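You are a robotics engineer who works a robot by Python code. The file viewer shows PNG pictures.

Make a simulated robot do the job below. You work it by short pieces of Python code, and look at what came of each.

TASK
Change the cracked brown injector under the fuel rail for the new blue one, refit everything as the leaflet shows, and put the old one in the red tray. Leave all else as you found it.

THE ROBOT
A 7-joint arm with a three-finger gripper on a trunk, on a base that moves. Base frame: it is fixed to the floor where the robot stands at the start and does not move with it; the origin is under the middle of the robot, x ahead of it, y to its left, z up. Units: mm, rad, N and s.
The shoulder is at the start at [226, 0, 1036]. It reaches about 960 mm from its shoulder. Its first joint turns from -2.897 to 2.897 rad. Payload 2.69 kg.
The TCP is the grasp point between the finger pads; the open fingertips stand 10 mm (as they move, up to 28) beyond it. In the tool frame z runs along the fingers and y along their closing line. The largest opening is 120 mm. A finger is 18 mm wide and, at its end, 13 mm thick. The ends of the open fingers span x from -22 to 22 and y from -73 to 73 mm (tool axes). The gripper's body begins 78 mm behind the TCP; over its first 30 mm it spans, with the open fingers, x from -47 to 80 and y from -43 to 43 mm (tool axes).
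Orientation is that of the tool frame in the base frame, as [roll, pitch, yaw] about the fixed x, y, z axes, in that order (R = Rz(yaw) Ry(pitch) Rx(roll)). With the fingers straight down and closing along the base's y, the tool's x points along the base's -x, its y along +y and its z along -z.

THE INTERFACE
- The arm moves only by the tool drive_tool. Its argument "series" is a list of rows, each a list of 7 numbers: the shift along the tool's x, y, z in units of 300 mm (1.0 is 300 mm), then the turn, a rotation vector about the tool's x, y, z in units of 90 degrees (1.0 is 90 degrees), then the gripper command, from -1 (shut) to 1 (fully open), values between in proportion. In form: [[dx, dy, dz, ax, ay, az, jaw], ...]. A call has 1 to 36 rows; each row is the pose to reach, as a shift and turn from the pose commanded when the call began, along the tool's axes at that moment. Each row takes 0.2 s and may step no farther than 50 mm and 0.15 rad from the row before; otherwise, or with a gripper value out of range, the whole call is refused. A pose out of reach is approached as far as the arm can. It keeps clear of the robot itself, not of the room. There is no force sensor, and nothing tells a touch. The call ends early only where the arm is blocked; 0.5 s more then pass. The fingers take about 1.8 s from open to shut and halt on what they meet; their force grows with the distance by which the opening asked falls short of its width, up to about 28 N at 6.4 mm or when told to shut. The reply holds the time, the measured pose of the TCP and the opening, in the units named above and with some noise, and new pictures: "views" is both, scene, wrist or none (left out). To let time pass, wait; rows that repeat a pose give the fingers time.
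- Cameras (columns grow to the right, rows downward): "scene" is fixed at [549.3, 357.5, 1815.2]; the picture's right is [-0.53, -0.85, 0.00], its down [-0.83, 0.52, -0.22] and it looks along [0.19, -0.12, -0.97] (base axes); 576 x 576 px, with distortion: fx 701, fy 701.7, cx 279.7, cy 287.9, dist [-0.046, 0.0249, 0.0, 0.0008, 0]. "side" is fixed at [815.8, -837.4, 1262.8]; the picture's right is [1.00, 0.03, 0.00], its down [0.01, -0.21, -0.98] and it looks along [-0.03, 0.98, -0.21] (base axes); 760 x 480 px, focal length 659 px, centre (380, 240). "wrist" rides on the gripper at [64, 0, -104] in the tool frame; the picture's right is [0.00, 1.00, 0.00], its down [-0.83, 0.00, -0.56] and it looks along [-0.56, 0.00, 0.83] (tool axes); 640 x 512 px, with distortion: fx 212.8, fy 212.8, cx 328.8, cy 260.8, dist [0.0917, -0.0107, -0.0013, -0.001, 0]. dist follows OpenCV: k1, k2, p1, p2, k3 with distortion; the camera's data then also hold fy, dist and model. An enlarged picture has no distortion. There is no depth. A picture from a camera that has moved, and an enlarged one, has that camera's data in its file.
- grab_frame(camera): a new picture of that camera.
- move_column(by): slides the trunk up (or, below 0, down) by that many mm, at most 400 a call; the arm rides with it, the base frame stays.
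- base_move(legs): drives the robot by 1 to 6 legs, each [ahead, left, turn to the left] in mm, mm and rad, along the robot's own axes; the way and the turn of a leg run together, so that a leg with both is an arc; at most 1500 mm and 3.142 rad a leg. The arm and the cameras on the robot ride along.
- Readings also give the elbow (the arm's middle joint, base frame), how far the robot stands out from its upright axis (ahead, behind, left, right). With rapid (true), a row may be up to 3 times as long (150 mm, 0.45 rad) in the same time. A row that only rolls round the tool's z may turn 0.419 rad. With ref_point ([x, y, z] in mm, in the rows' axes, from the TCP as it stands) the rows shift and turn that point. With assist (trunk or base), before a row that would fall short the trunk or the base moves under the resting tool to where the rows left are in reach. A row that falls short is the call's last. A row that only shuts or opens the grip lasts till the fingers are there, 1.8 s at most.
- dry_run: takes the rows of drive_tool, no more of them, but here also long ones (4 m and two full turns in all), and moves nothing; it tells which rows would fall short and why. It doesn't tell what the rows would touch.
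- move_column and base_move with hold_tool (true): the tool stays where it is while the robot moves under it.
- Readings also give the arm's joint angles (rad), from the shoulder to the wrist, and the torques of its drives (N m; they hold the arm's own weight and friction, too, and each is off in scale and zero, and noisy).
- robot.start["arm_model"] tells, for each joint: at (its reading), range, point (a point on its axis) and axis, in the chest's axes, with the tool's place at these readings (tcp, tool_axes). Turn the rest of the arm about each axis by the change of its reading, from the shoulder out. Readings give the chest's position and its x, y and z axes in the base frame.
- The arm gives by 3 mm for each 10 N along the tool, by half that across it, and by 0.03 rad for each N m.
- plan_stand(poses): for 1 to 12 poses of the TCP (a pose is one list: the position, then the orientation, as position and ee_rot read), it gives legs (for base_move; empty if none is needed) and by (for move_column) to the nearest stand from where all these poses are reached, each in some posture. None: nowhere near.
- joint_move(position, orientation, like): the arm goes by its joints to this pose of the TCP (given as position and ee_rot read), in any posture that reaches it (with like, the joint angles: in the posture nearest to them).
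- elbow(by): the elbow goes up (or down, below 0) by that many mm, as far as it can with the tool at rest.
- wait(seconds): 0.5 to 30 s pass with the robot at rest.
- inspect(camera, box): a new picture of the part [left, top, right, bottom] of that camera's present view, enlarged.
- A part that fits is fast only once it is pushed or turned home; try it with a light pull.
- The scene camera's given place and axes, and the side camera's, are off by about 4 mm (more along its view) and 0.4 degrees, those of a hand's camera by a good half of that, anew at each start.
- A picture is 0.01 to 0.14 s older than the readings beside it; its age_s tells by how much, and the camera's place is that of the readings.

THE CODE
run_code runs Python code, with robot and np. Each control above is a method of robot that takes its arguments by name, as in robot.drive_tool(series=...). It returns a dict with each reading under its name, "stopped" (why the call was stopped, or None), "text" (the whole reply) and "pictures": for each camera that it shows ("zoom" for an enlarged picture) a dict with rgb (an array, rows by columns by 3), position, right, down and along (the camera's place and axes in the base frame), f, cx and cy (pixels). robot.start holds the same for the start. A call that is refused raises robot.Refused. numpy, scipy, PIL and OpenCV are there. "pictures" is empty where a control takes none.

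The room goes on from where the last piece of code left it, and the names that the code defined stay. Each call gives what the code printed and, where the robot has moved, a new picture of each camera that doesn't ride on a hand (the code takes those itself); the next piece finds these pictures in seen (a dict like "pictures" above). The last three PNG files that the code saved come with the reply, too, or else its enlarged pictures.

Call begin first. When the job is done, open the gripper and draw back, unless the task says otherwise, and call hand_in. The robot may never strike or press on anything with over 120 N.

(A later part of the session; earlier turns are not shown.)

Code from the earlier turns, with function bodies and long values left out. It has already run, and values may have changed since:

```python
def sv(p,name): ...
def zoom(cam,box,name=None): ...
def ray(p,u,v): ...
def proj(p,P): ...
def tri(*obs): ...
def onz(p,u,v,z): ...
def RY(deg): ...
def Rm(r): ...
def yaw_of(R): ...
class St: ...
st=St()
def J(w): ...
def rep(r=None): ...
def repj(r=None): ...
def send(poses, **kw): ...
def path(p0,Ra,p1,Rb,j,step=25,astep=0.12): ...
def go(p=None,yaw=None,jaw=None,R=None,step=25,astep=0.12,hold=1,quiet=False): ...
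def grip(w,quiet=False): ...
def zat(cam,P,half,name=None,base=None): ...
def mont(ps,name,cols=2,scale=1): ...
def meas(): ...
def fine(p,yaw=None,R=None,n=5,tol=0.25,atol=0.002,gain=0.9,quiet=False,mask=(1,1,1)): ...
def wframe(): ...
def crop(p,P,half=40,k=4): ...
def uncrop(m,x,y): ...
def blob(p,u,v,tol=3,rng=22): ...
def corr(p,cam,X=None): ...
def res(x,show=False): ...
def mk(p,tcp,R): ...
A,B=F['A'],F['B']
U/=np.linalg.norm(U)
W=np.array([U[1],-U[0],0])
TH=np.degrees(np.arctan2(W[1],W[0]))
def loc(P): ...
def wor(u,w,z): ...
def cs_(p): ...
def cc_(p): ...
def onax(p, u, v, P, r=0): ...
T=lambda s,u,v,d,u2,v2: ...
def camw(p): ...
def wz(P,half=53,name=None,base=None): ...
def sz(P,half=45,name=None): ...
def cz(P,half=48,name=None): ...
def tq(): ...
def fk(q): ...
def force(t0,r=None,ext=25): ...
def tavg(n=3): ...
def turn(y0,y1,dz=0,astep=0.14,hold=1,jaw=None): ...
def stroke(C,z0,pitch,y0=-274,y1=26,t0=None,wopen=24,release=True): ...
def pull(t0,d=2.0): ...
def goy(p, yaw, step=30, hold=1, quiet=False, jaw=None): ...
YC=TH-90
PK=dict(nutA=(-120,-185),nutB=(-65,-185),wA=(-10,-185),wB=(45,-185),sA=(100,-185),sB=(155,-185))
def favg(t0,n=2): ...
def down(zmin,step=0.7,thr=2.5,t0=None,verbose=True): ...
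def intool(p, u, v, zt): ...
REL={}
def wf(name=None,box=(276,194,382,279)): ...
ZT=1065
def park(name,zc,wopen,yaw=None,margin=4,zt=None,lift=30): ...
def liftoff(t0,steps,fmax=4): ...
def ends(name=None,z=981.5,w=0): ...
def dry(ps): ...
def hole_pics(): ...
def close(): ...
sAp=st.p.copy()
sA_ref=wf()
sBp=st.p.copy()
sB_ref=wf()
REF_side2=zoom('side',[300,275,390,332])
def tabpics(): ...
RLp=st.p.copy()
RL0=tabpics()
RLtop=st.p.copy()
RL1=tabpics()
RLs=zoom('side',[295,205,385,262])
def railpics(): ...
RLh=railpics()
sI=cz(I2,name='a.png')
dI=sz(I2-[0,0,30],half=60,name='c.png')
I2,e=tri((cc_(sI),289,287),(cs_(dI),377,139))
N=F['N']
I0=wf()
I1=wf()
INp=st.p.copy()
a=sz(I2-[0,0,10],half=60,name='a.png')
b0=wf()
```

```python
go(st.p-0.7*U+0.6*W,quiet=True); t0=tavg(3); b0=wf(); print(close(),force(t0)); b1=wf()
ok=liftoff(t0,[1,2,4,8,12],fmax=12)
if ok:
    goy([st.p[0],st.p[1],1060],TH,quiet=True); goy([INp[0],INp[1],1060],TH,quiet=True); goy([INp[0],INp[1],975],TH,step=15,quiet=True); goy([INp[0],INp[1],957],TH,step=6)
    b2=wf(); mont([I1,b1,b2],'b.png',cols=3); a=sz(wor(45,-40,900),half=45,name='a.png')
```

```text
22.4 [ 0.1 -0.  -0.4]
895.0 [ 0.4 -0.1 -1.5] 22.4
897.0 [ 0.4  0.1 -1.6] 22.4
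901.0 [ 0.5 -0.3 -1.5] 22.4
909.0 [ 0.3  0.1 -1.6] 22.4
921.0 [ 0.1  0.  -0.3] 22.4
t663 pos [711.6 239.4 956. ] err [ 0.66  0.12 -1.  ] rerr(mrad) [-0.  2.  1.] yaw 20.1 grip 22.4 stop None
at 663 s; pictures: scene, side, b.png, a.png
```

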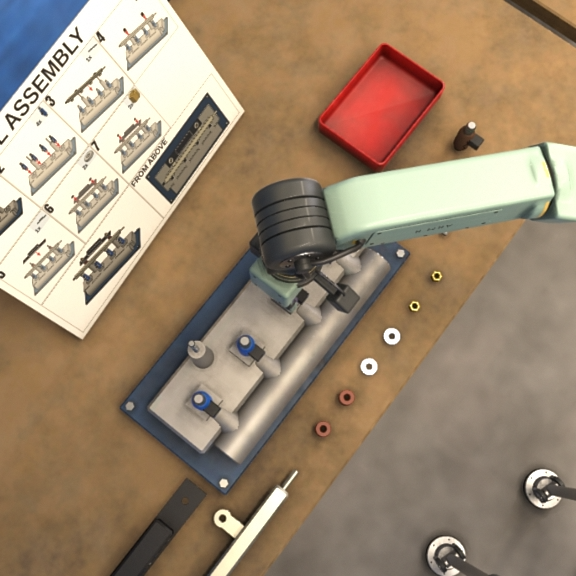

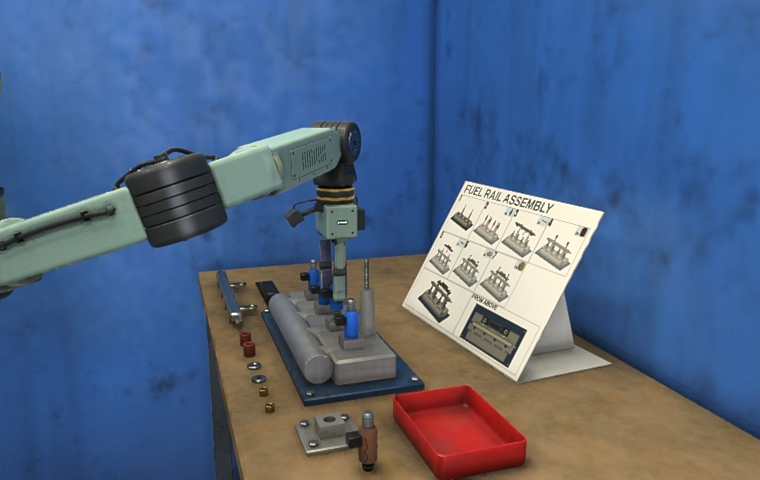

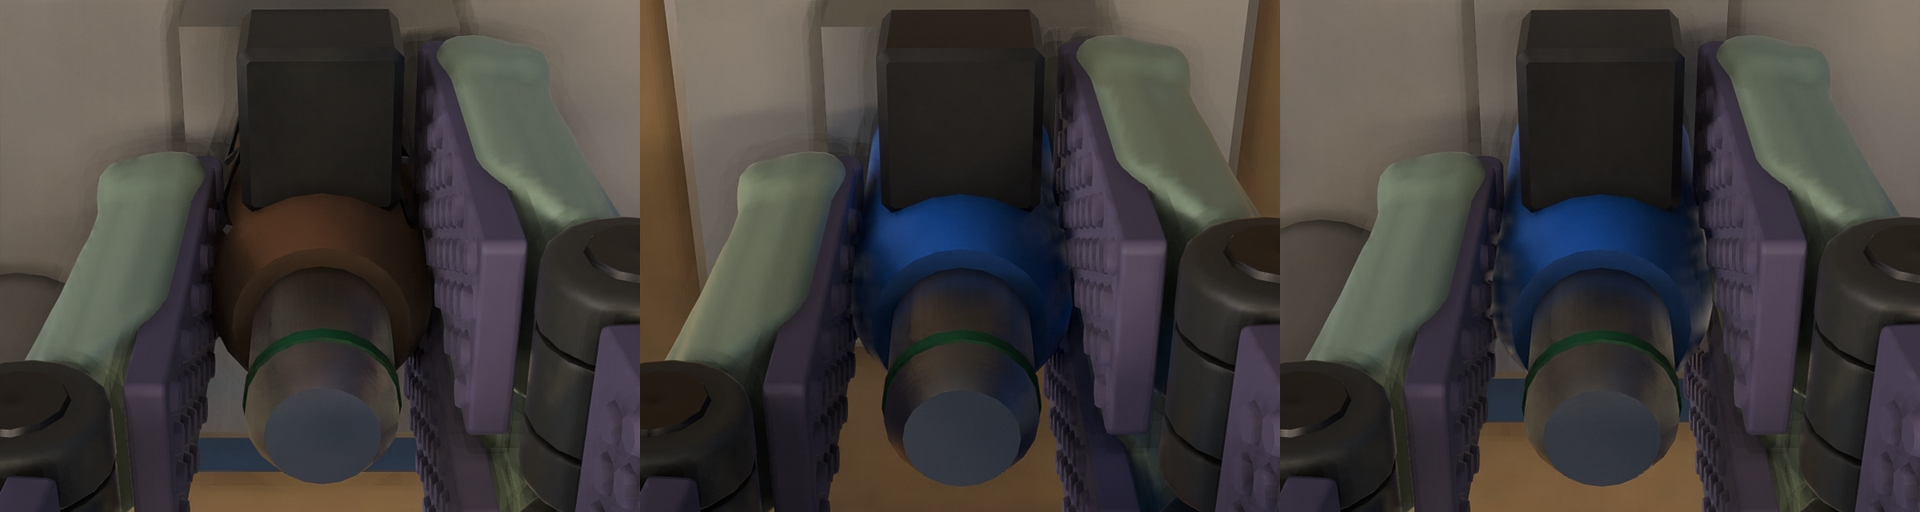

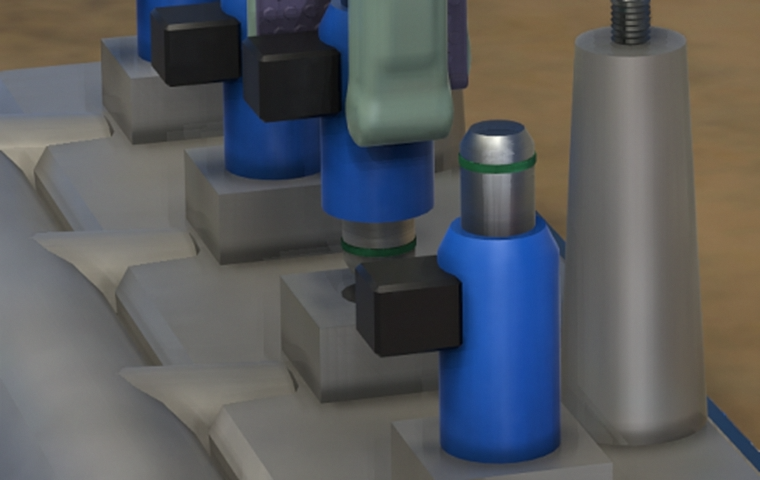

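```python
hit,t0=down(934,step=1.0,thr=7)
print(st.p,st.r['position']); b2=wf(); mont([I1,b2],'b.png'); a=sz(wor(45,-40,900),half=45,name='a.png')
```

```text
[(956.0, 0.0, 0.0, -0.1), (955.0, -0.2, -0.2, 0.8), (954.0, -0.3, -0.5, 0.2), (953.0, -0.4, -0.3, 0.5), (952.0, 0.3, 0.1, -1.1), (951.0, 0.0, -0.0, 0.5), (950.0, -0.4, -0.0, 0.7), (949.0, -0.4, -0.2, 0.9), (948.0, -0.2, -0.2, 0.9), (947.0, 0.2, -0.1, 0.4), (946.0, -0.4, -0.3, 0.6), (945.0, -0.3, -0.2, 0.2), (944.0, 0.0, -0.3, 0.2), (943.0, -0.0, -0.1, -0.2), (942.0, -0.1, -0.1, -0.3), (941.0, -0.0, -0.2, 0.0), (940.0, -0.1, -0.3, 0.9), (939.0, 0.6, -0.6, 0.3), (938.0, 0.1, -0.5, 1.6), (937.0, 0.4, -0.2, 3.2), (936.0, 0.8, -0.2, 4.1), (935.0, 0.7, -0.4, 6.0), (934.0, 0.7, -0.5, 8.1)]
[710.94 239.28 934.  ] [711.5, 239.1, 936.5]
at 678 s; pictures: scene, side, b.png, a.png
```

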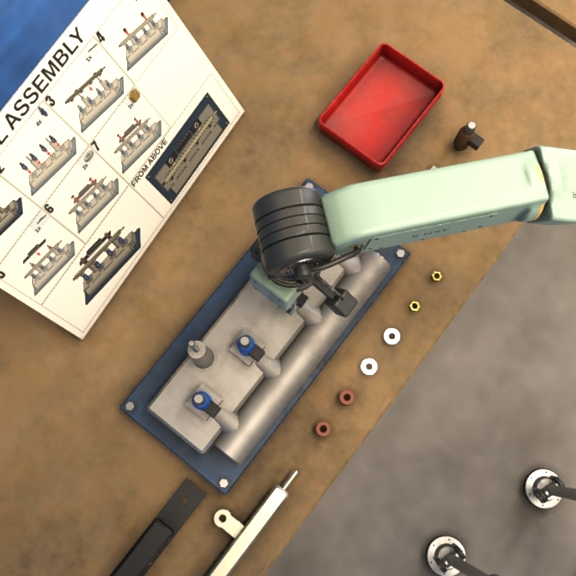

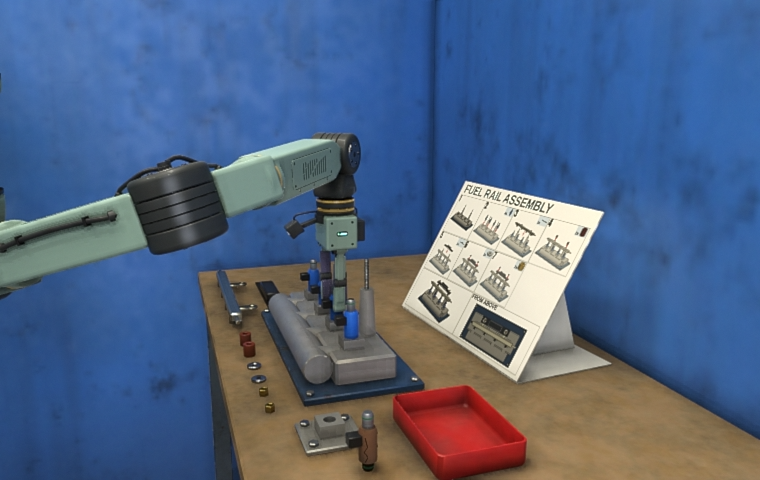

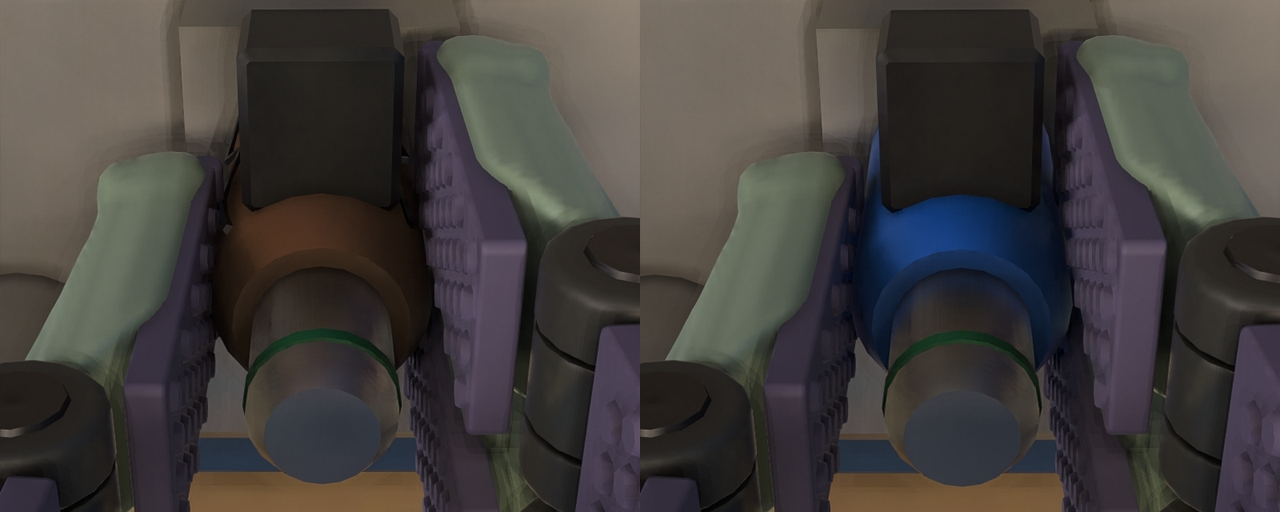

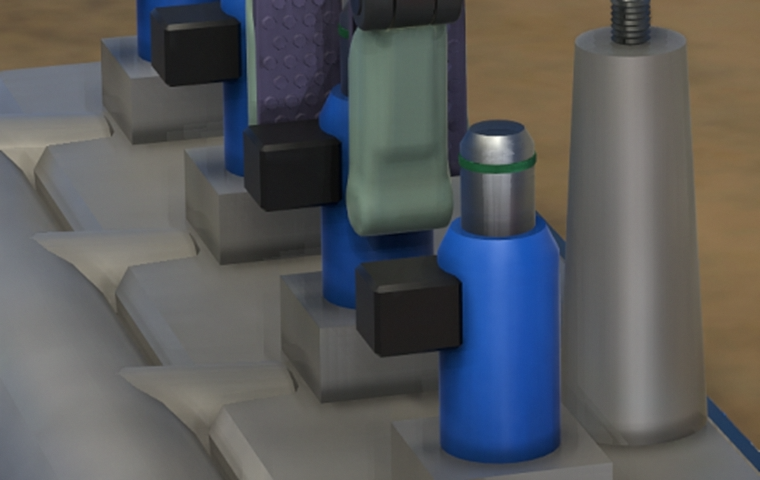

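```python
go([st.p[0],st.p[1],938],quiet=True); grip(42,quiet=True); goy([st.p[0],st.p[1],1060],TH,step=15,quiet=True)
p,y=REL['rail']; goy([p[0],p[1],1060],y,quiet=True); goy(p+[0,0,30],y,step=20,quiet=True); goy(p+[0,0,1.5],y,step=8)
a=sz(wor(45,-40,952)-[0,0,30],half=60); mont([dI,a],'a.png'); mont([sI,cz(wor(45,-40,952))],'c.png')
h=railpics(); mont([*RLh,*h],'b.png')
```

```text
t689 pos [442.5 541.5 855.9] err [ 0.93  1.28 -1.84] rerr(mrad) [-5.  1. -0.] yaw -70.0 grip 42.0 stop None
at 689 s; pictures: scene, side, a.png, c.png, b.png
```

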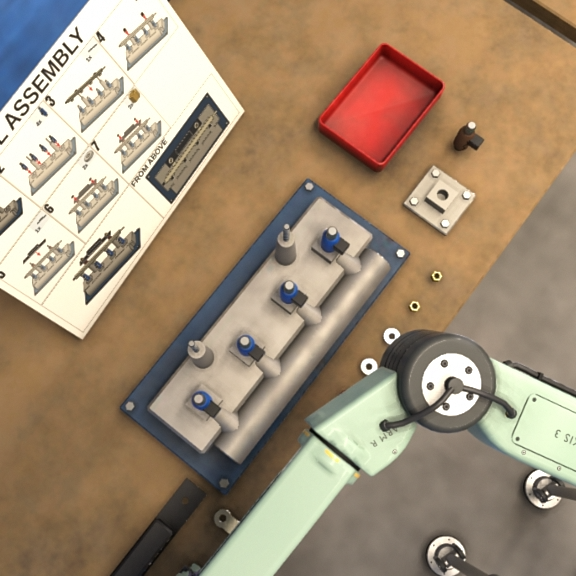

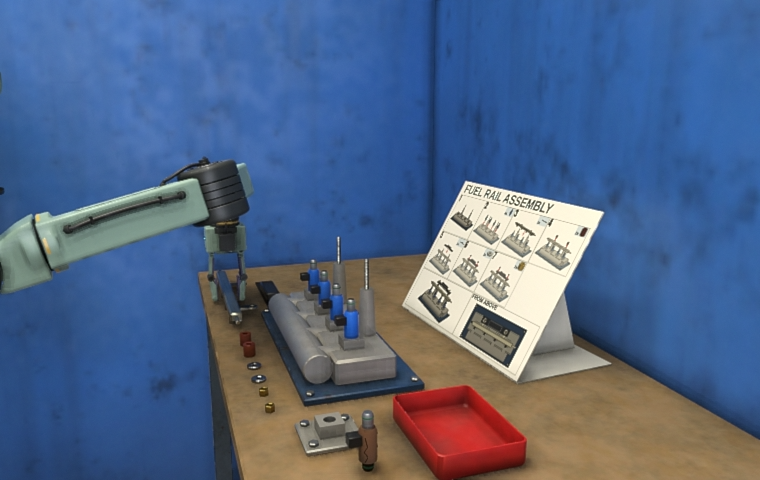

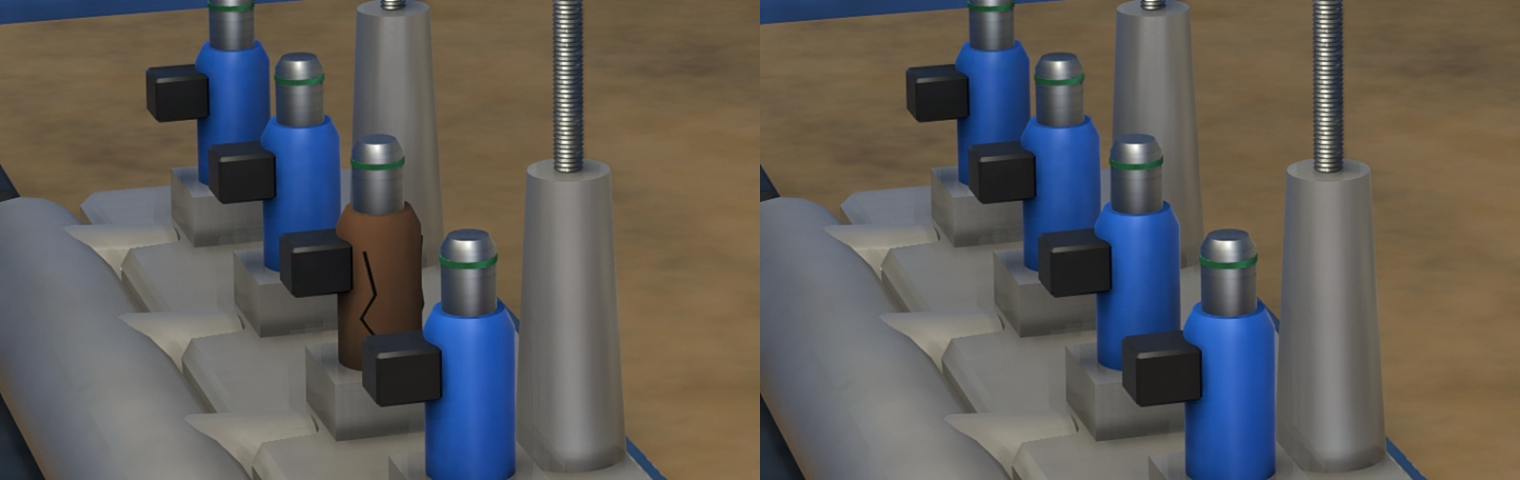

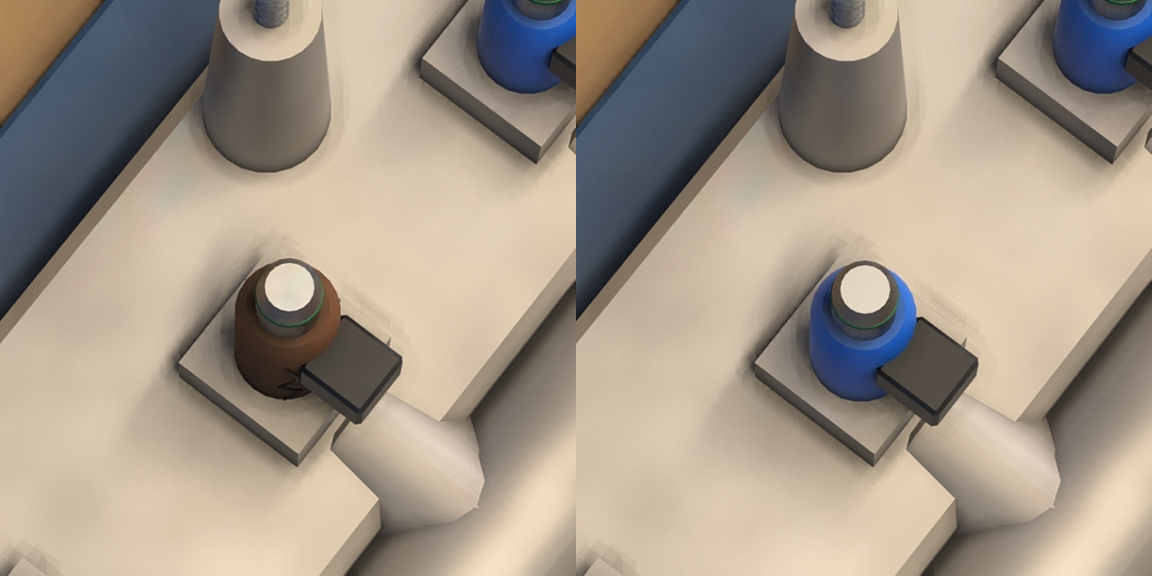

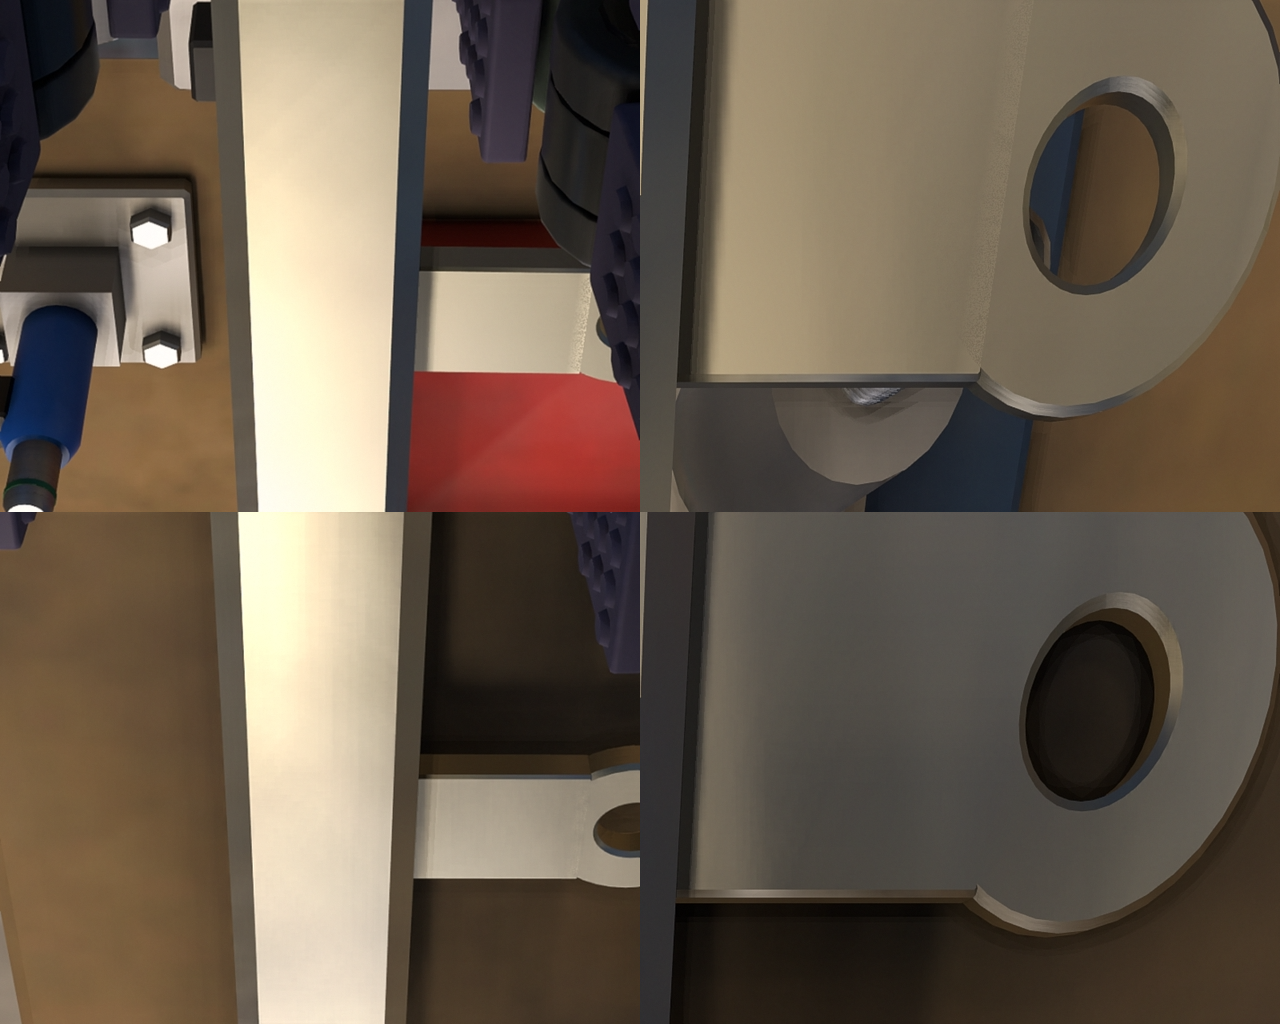

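```python
go(st.p-[0,0,1.1],quiet=True); print(close()); goy(st.p+[0,0,20],YC,step=5,quiet=True); goy([st.p[0],st.p[1],1060],YC,step=20,quiet=True)
goy(wor(90,-190,1060),YC,step=20,quiet=True); goy([RLp[0],RLp[1],1060],YC,step=15,quiet=True); goy([RLp[0],RLp[1],1042],YC,step=6,quiet=True); goy(RLtop,YC,step=3)
h=railpics(); mont([*RLh,*h],'b.png'); t=tabpics(); mont([RL1[1],t[1]],'c.png'); mont([RLs,zoom('side',[295,205,385,262])],'a.png')
```

```text
21.9
t704 pos [ 696.   282.4 1033.6] err [0.47 0.84 0.1 ] rerr(mrad) [-1.  0. -0.] yaw -70.0 grip 21.9 stop None
at 704 s; pictures: scene, side, b.png, c.png, a.png
```

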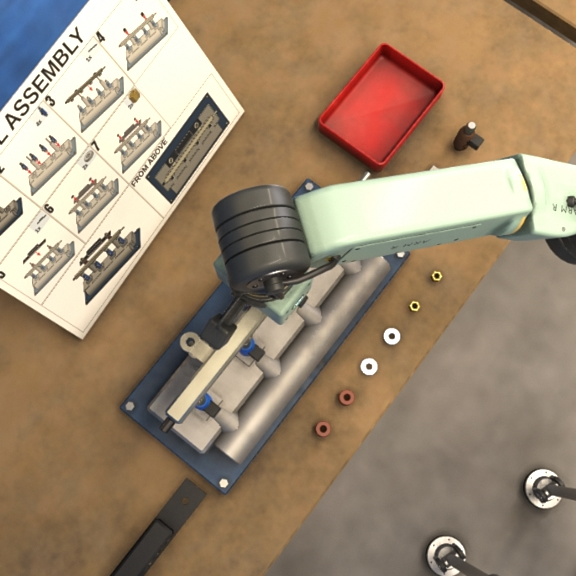

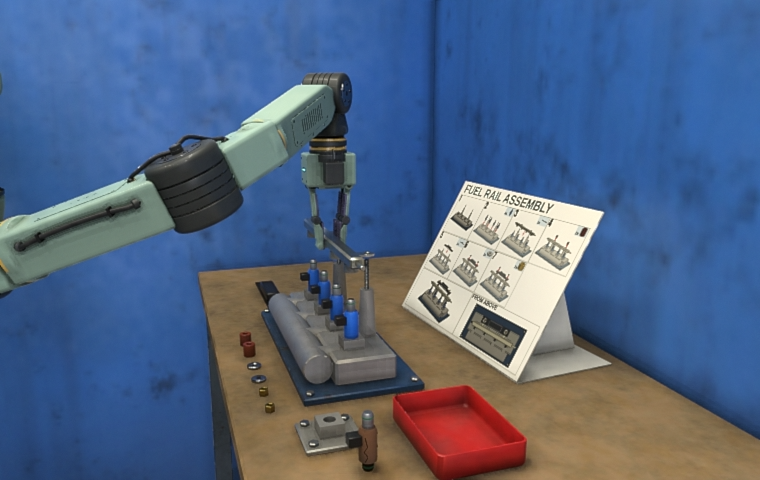

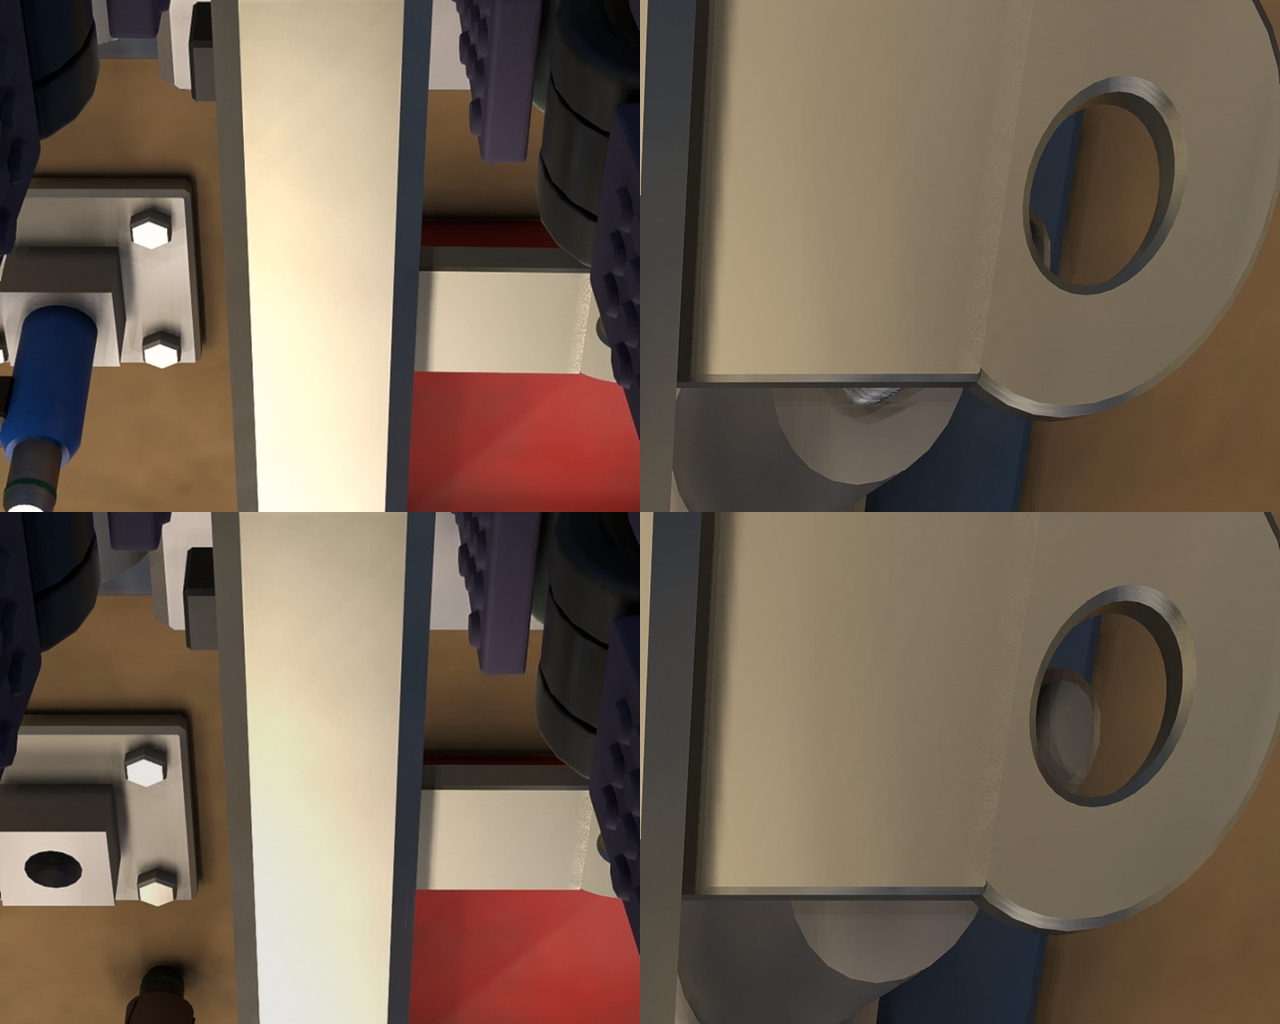

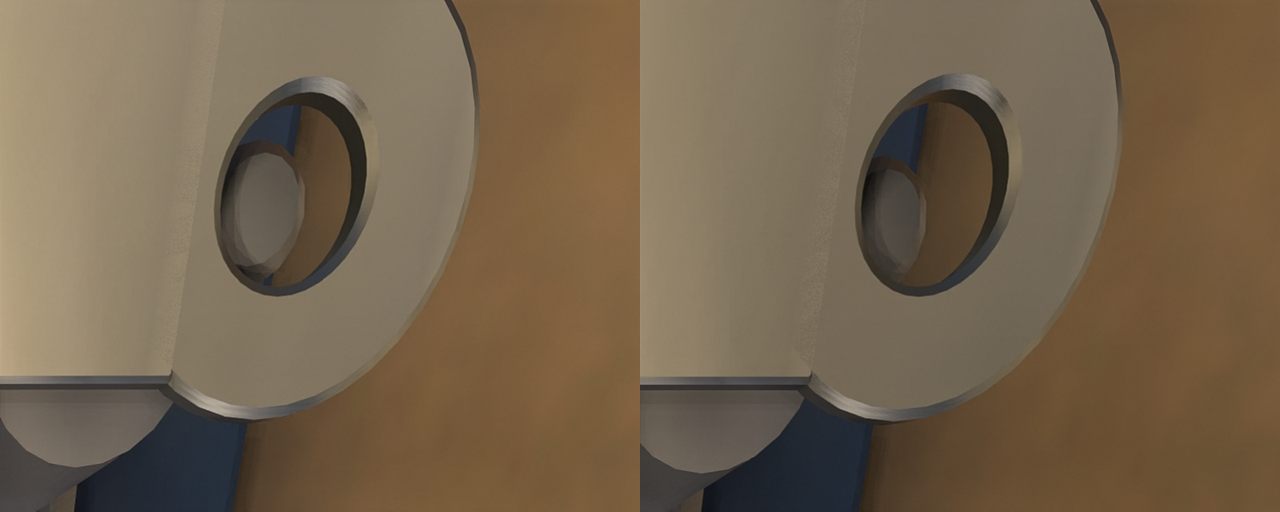

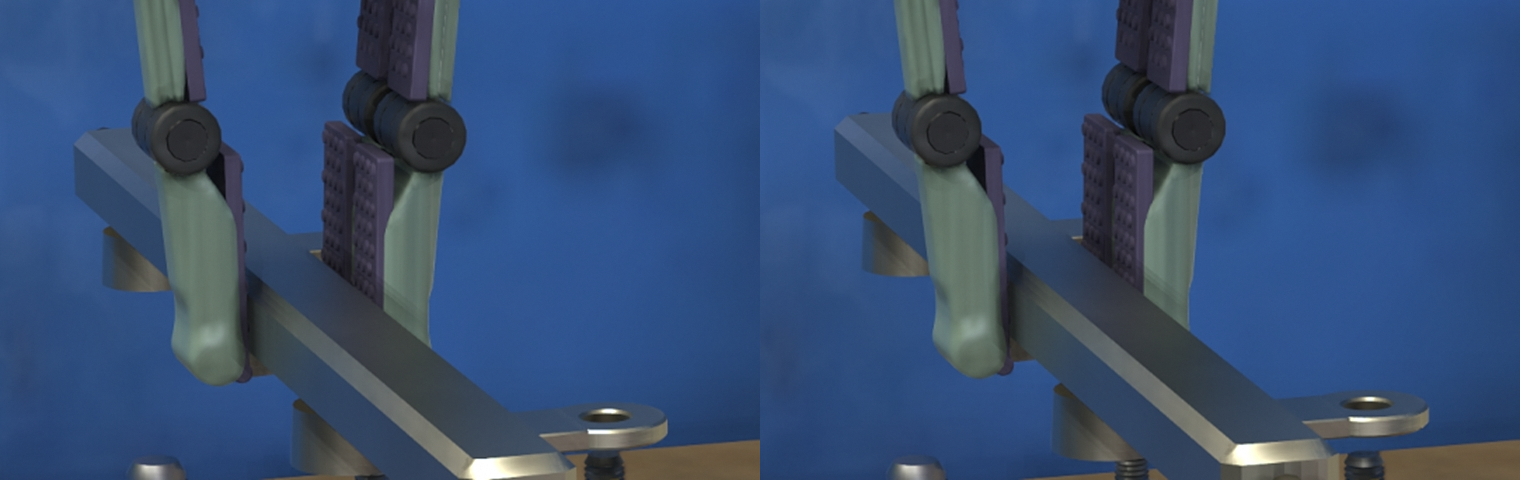

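```python
go(st.p-[0,0,2.7],step=1.5); t=tabpics(); mont([RL1[1],t[1]],'c.png'); mont([RLs,zoom('side',[295,205,385,262])],'a.png')
```

```text
t705 pos [ 696.   281.6 1029. ] err [ 0.47  0.04 -1.8 ] rerr(mrad) [-1.  0. -0.] yaw -70.0 grip 21.9 stop None
at 705 s; pictures: scene, side, c.png, a.png
```

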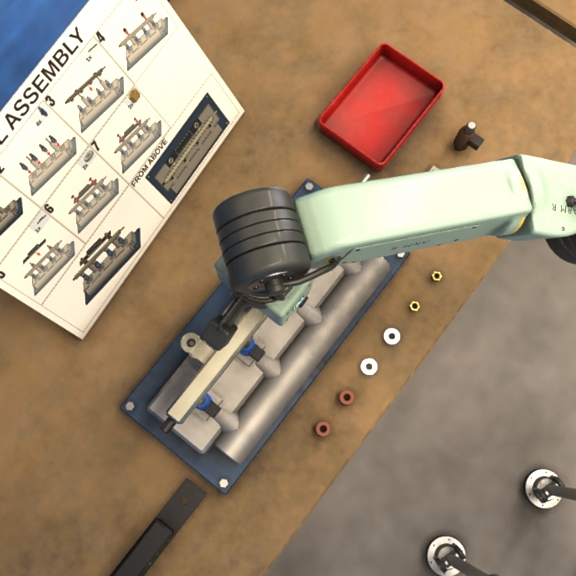

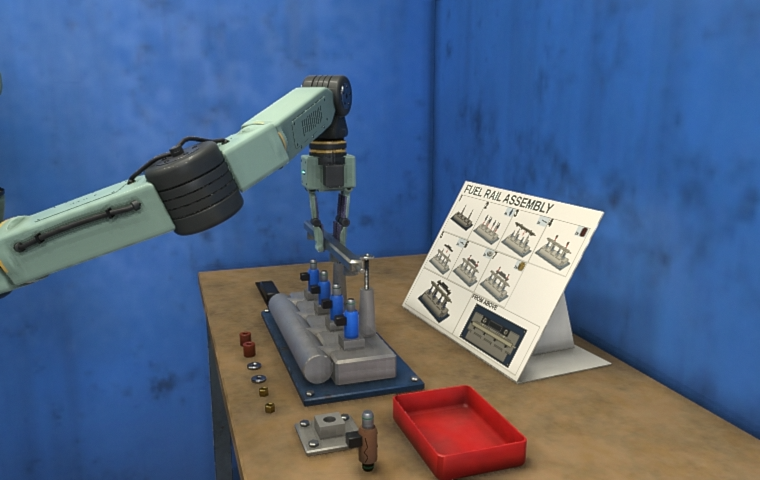

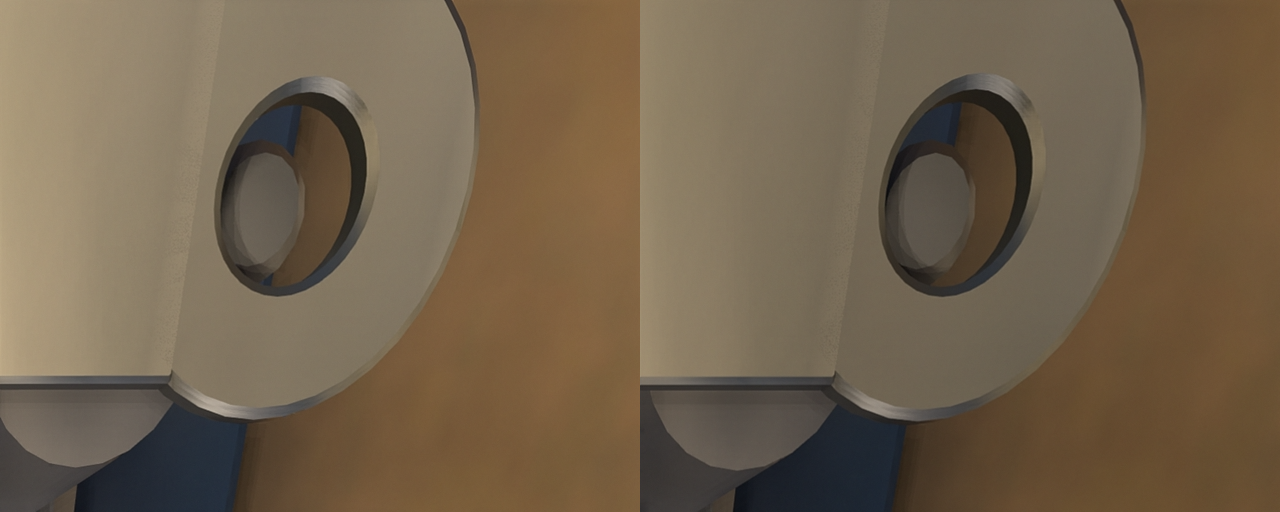

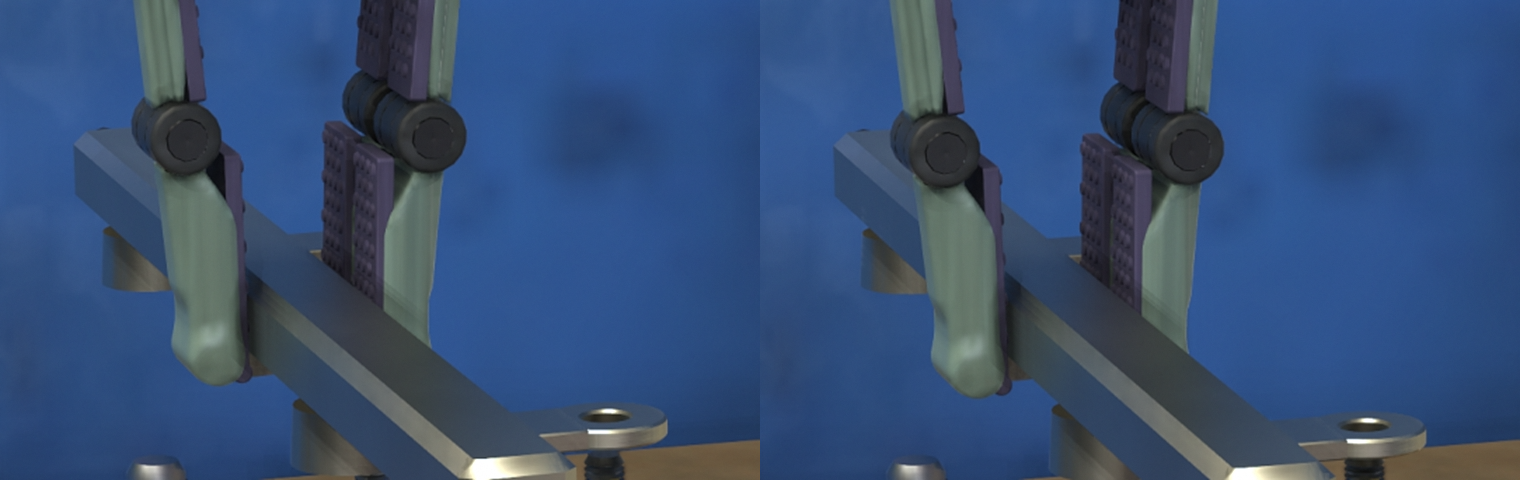

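```python
hit,t0=down(1020,step=1.2,thr=3)
if not hit: hit,_=down(994,step=4,thr=3,t0=t0)
if not hit: hit,_=down(972,step=1.2,thr=10,t0=t0)
print(st.p)
mont([REF_side2,zoom('side',[300,275,390,332])],'a.png'); mont([RL0[1],tabpics()[1]],'c.png')
```

```text
[(1029.6, -0.4, -0.1, 0.5), (1028.4, -0.3, -0.2, -0.0), (1027.2, -0.2, 0.1, 0.3), (1026.0, -0.3, 0.1, 0.1), (1024.8, -0.1, 0.1, -0.4), (1023.6, -0.0, 0.1, 0.0), (1022.4, -0.0, -0.0, 0.3), (1021.2, -0.3, 0.1, 0.3), (1020.0, -0.4, -0.1, 1.1)]
[(1016.0, 0.3, -0.0, -0.5), (1012.0, -0.3, -0.1, 0.4), (1008.0, 0.0, 0.1, -0.4), (1004.0, -0.1, -0.1, 0.0), (1000.0, 0.1, 0.2, -0.7), (996.0, -0.3, -0.2, 0.5), (994.0, -0.4, 0.0, 0.8)]
[(992.8, -0.2, -0.0, 0.4), (991.6, -0.3, -0.0, -0.4), (990.4, -0.5, -0.2, 0.7), (989.2, -0.4, -0.2, 1.1), (988.0, -0.2, -0.2, -0.2), (986.8, -0.2, -0.1, 0.2), (985.6, -0.1, 0.1, -0.4), (984.4, -0.5, -0.3, 1.0), (983.2, -0.4, -0.4, 0.3), (982.0, -0.2, -0.4, 0.6), (980.8, -0.4, -0.2, 0.6), (979.6, -0.2, -0.2, -0.1), (978.4, -0.5, 0.2, 0.2), (977.2, -0.3, -0.4, 2.0), (976.0, -0.5, -0.4, 3.2), (974.8, 1.1, 1.4, 5.3), (973.6, 1.1, 0.9, 6.7), (972.4, 1.2, 0.4, 9.5), (972.0, 1.0, 0.4, 9.3)]
[695.53 281.56 972.  ]
at 727 s; pictures: scene, side, a.png, c.png
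```

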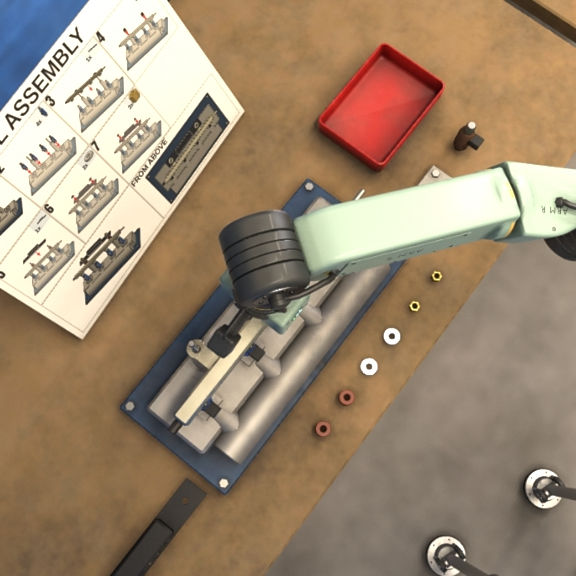

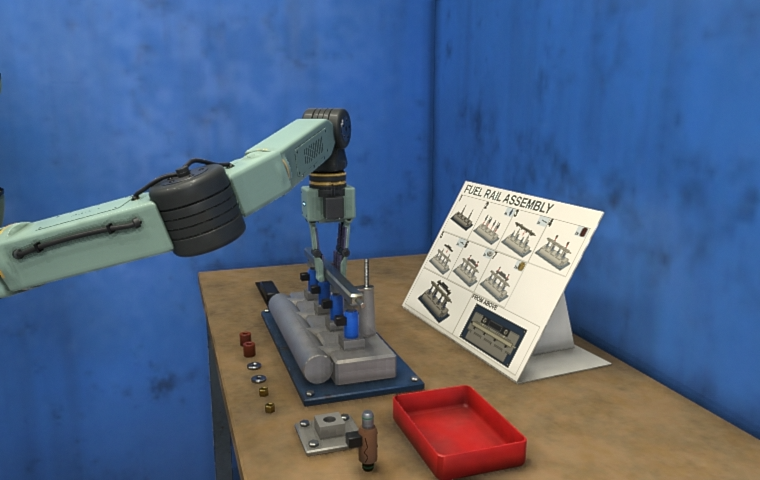

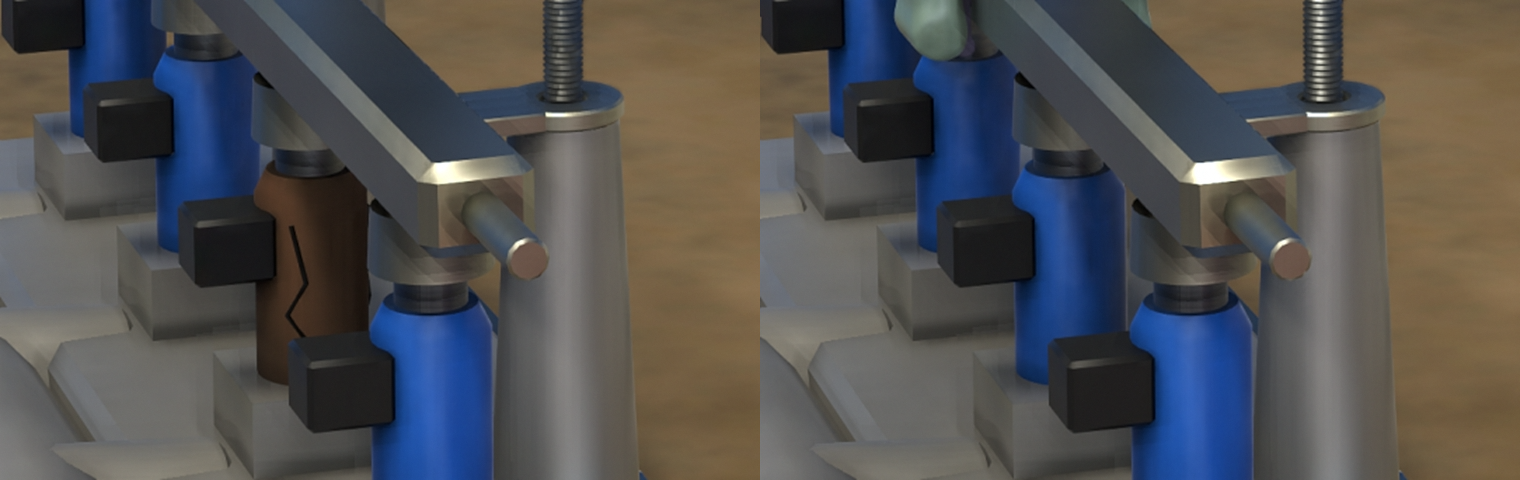

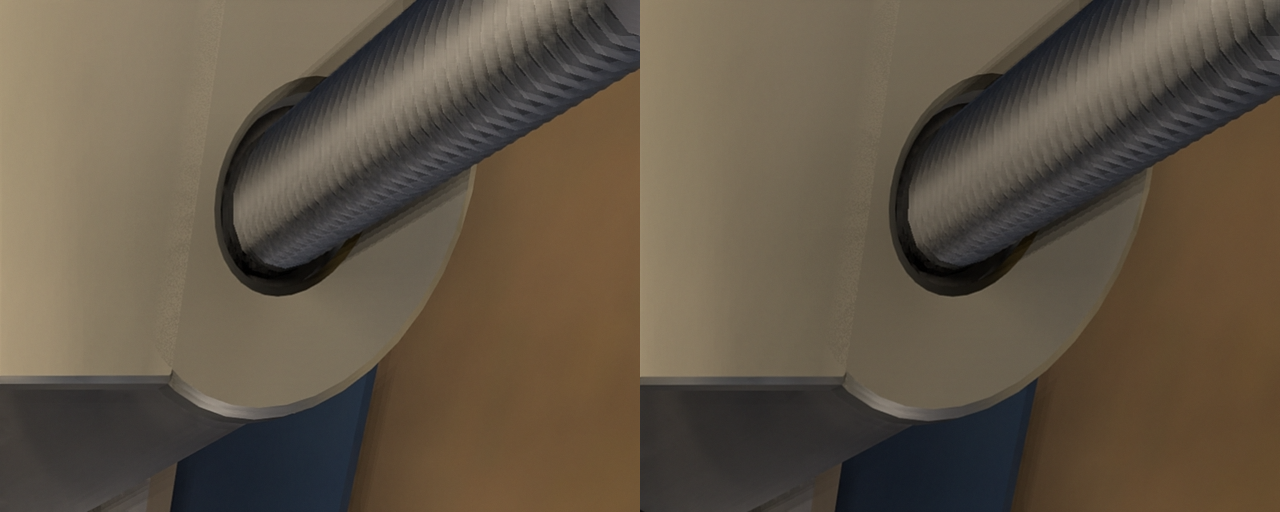

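```python
go([st.p[0],st.p[1],975.5],quiet=True); grip(42,quiet=True); goy([st.p[0],st.p[1],ZT],YC,step=15,quiet=True)
def fetch(name,wopen,dz=0,zt=ZT):
    p,y=REL[name]; grip(wopen,quiet=True)
    goy([st.p[0],st.p[1],max(zt,st.p[2])],st.yaw,quiet=True); goy([p[0],p[1],zt],y,quiet=True); goy(p+[0,0,35],y,quiet=True); goy(p+[0,0,dz],y,step=7,quiet=True)
    b0=wf(); g=close(); goy(st.p+[0,0,12],y,step=4,quiet=True); b1=wf(); print('held',g,st.r['grip_width'])
    return b0,b1
b0,b1=fetch('sB',32,0.3)
goy([st.p[0],st.p[1],1070],YC,quiet=True); goy([sBp[0],sBp[1],1070],TH,quiet=True); goy([sBp[0],sBp[1],1050.5],TH,step=6,quiet=True); b2=wf()
goy([sBp[0],sBp[1],1041],TH,step=3); b3=wf()
mont([sB_ref,b2,b0,b3],'b.png'); a=sz(B,name='a.png')
```

```text
held 20.5 20.5
t747 pos [ 702.   379.6 1039.1] err [ 0.52  0.49 -1.9 ] rerr(mrad) [ 2. -3.  1.] yaw 20.1 grip 20.5 stop None
at 747 s; pictures: scene, side, b.png, a.png
```

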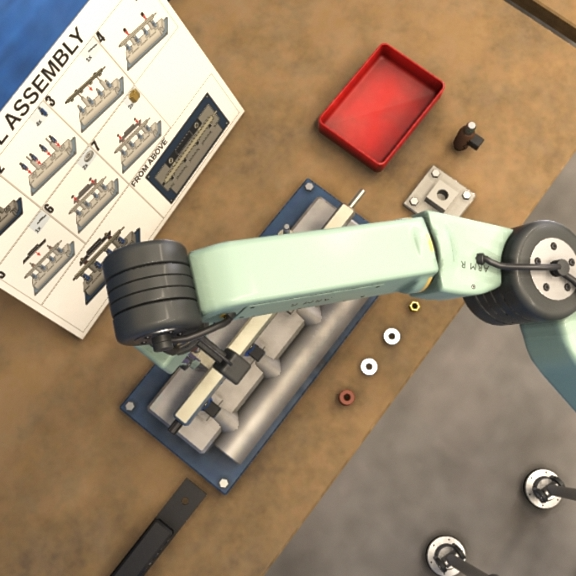

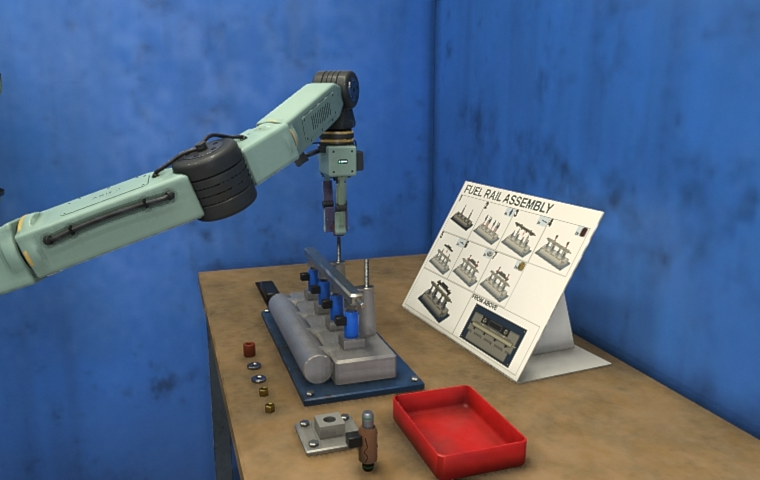

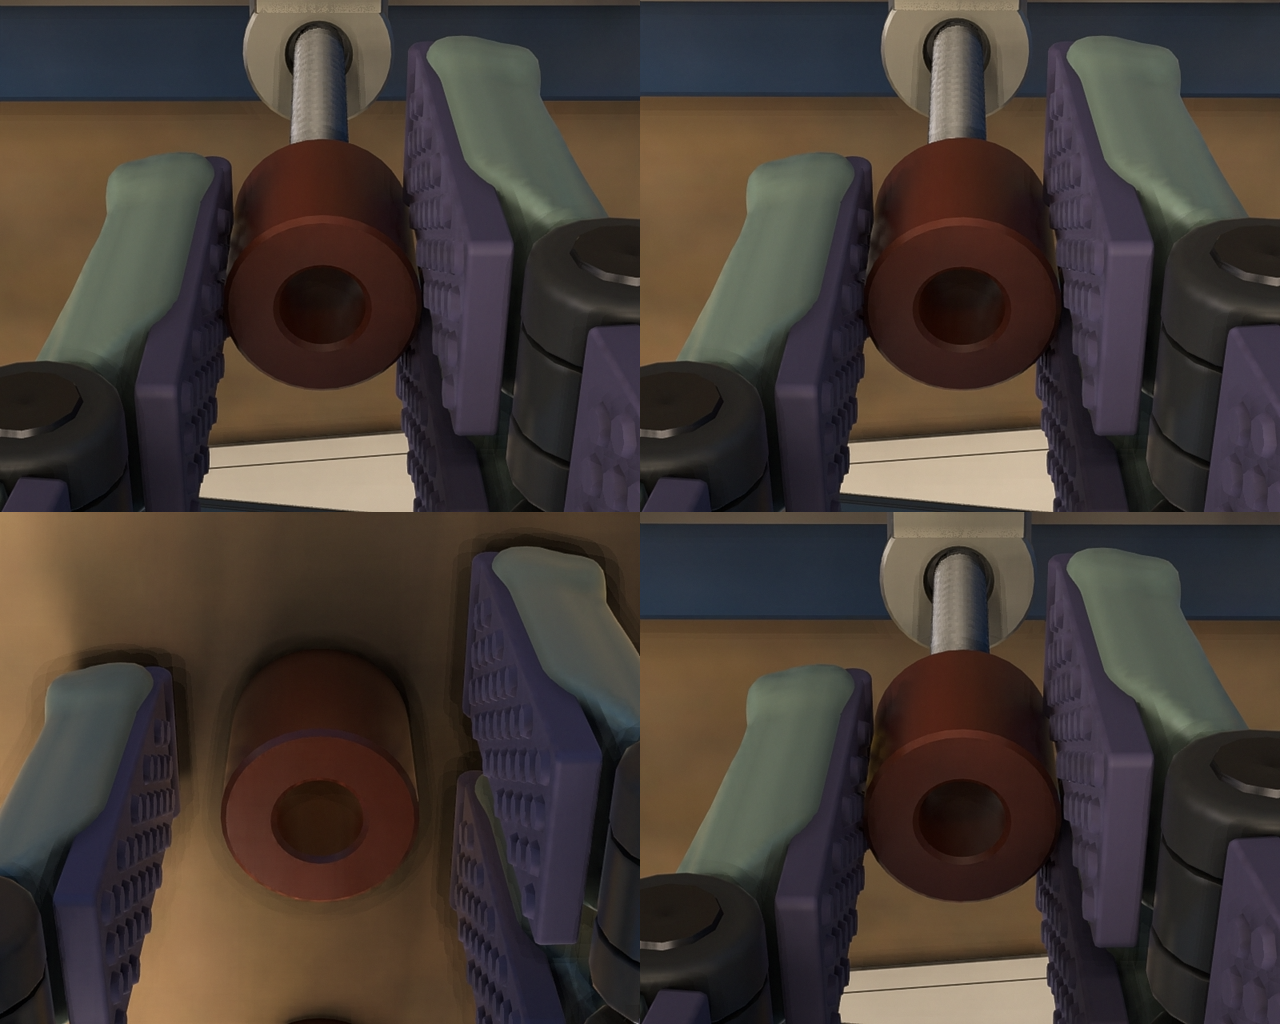

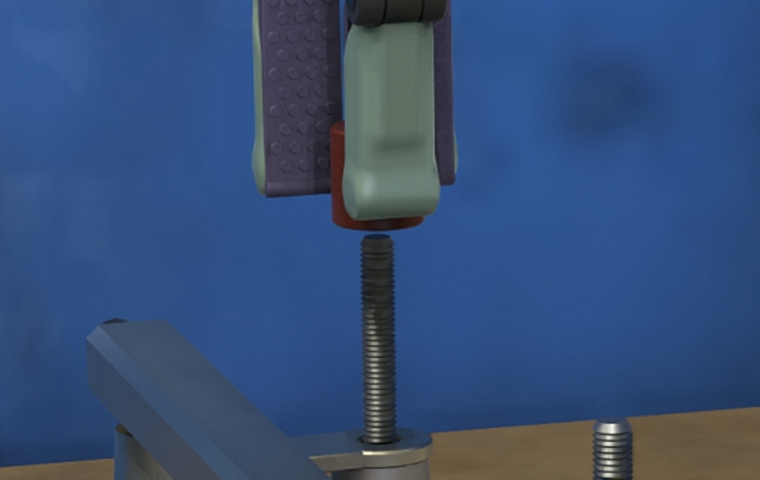

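```python
def thread_on(z_in,z_near,z_min,thr=3.0):
    hit,t0=down(z_in,step=1.2,thr=2.5)
    if hit: print('caught at entry'); return False
    if z_near<st.p[2]:
        hit,_=down(z_near,step=5,thr=2.5,t0=t0)
        if hit: print('caught on the way'); return False
    hit,_=down(z_min,step=0.8,thr=thr,t0=t0); return hit
if thread_on(1031,995,987):
    go(st.p+[0,0,1.3],quiet=True); grip(32,quiet=True); b4=wf(); goy([st.p[0],st.p[1],ZT],TH,step=12,quiet=True)
    b0,b1=fetch('sA',32,0.5)
    goy([st.p[0],st.p[1],1070],YC,quiet=True); goy([sAp[0],sAp[1],1070],TH,quiet=True); goy([sAp[0],sAp[1],1050.5],TH,step=6,quiet=True); b2=wf()
    goy([sAp[0],sAp[1],1041],TH,step=3); b3=wf()
    mont([sA_ref,b2,b4,b3],'b.png'); a=sz(A-[0,0,10],name='a.png')
```

```text
[(1039.8, -0.1, -0.1, 0.3), (1038.6, -0.2, -0.1, 0.2), (1037.4, -0.5, -0.2, 0.3), (1036.2, -0.4, -0.1, 0.7), (1035.0, -0.1, -0.0, 0.1), (1033.8, -0.4, 0.0, 0.7), (1032.6, -0.2, -0.2, 0.4), (1031.4, 0.0, -0.0, 0.5), (1031.0, -0.2, -0.0, 0.3)]
[(1026.0, -0.2, -0.3, 0.6), (1021.0, 0.0, -0.2, -0.5), (1016.0, -0.0, -0.2, 0.4), (1011.0, 0.3, 0.0, -0.6), (1006.0, -0.3, -0.0, -0.0), (1001.0, -0.4, -0.1, 0.4), (996.0, -0.1, 0.0, -0.1), (995.0, -0.3, -0.1, 0.1)]
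[(994.2, -0.1, -0.3, 0.1), (993.4, -0.0, -0.0, -0.3), (992.6, 0.0, -0.0, 0.1), (991.8, -0.2, 0.0, -0.0), (991.0, 0.4, 0.3, -0.8), (990.2, -0.0, -0.0, 1.4), (989.4, 0.5, 0.2, 3.5)]
held 20.2 20.2
t784 pos [ 765.4  209.6 1040.8] err [ 1.5  -0.52 -0.2 ] rerr(mrad) [-1.  4. -1.] yaw 20.0 grip 20.2 stop None
at 784 s; pictures: scene, side, b.png, a.png
```

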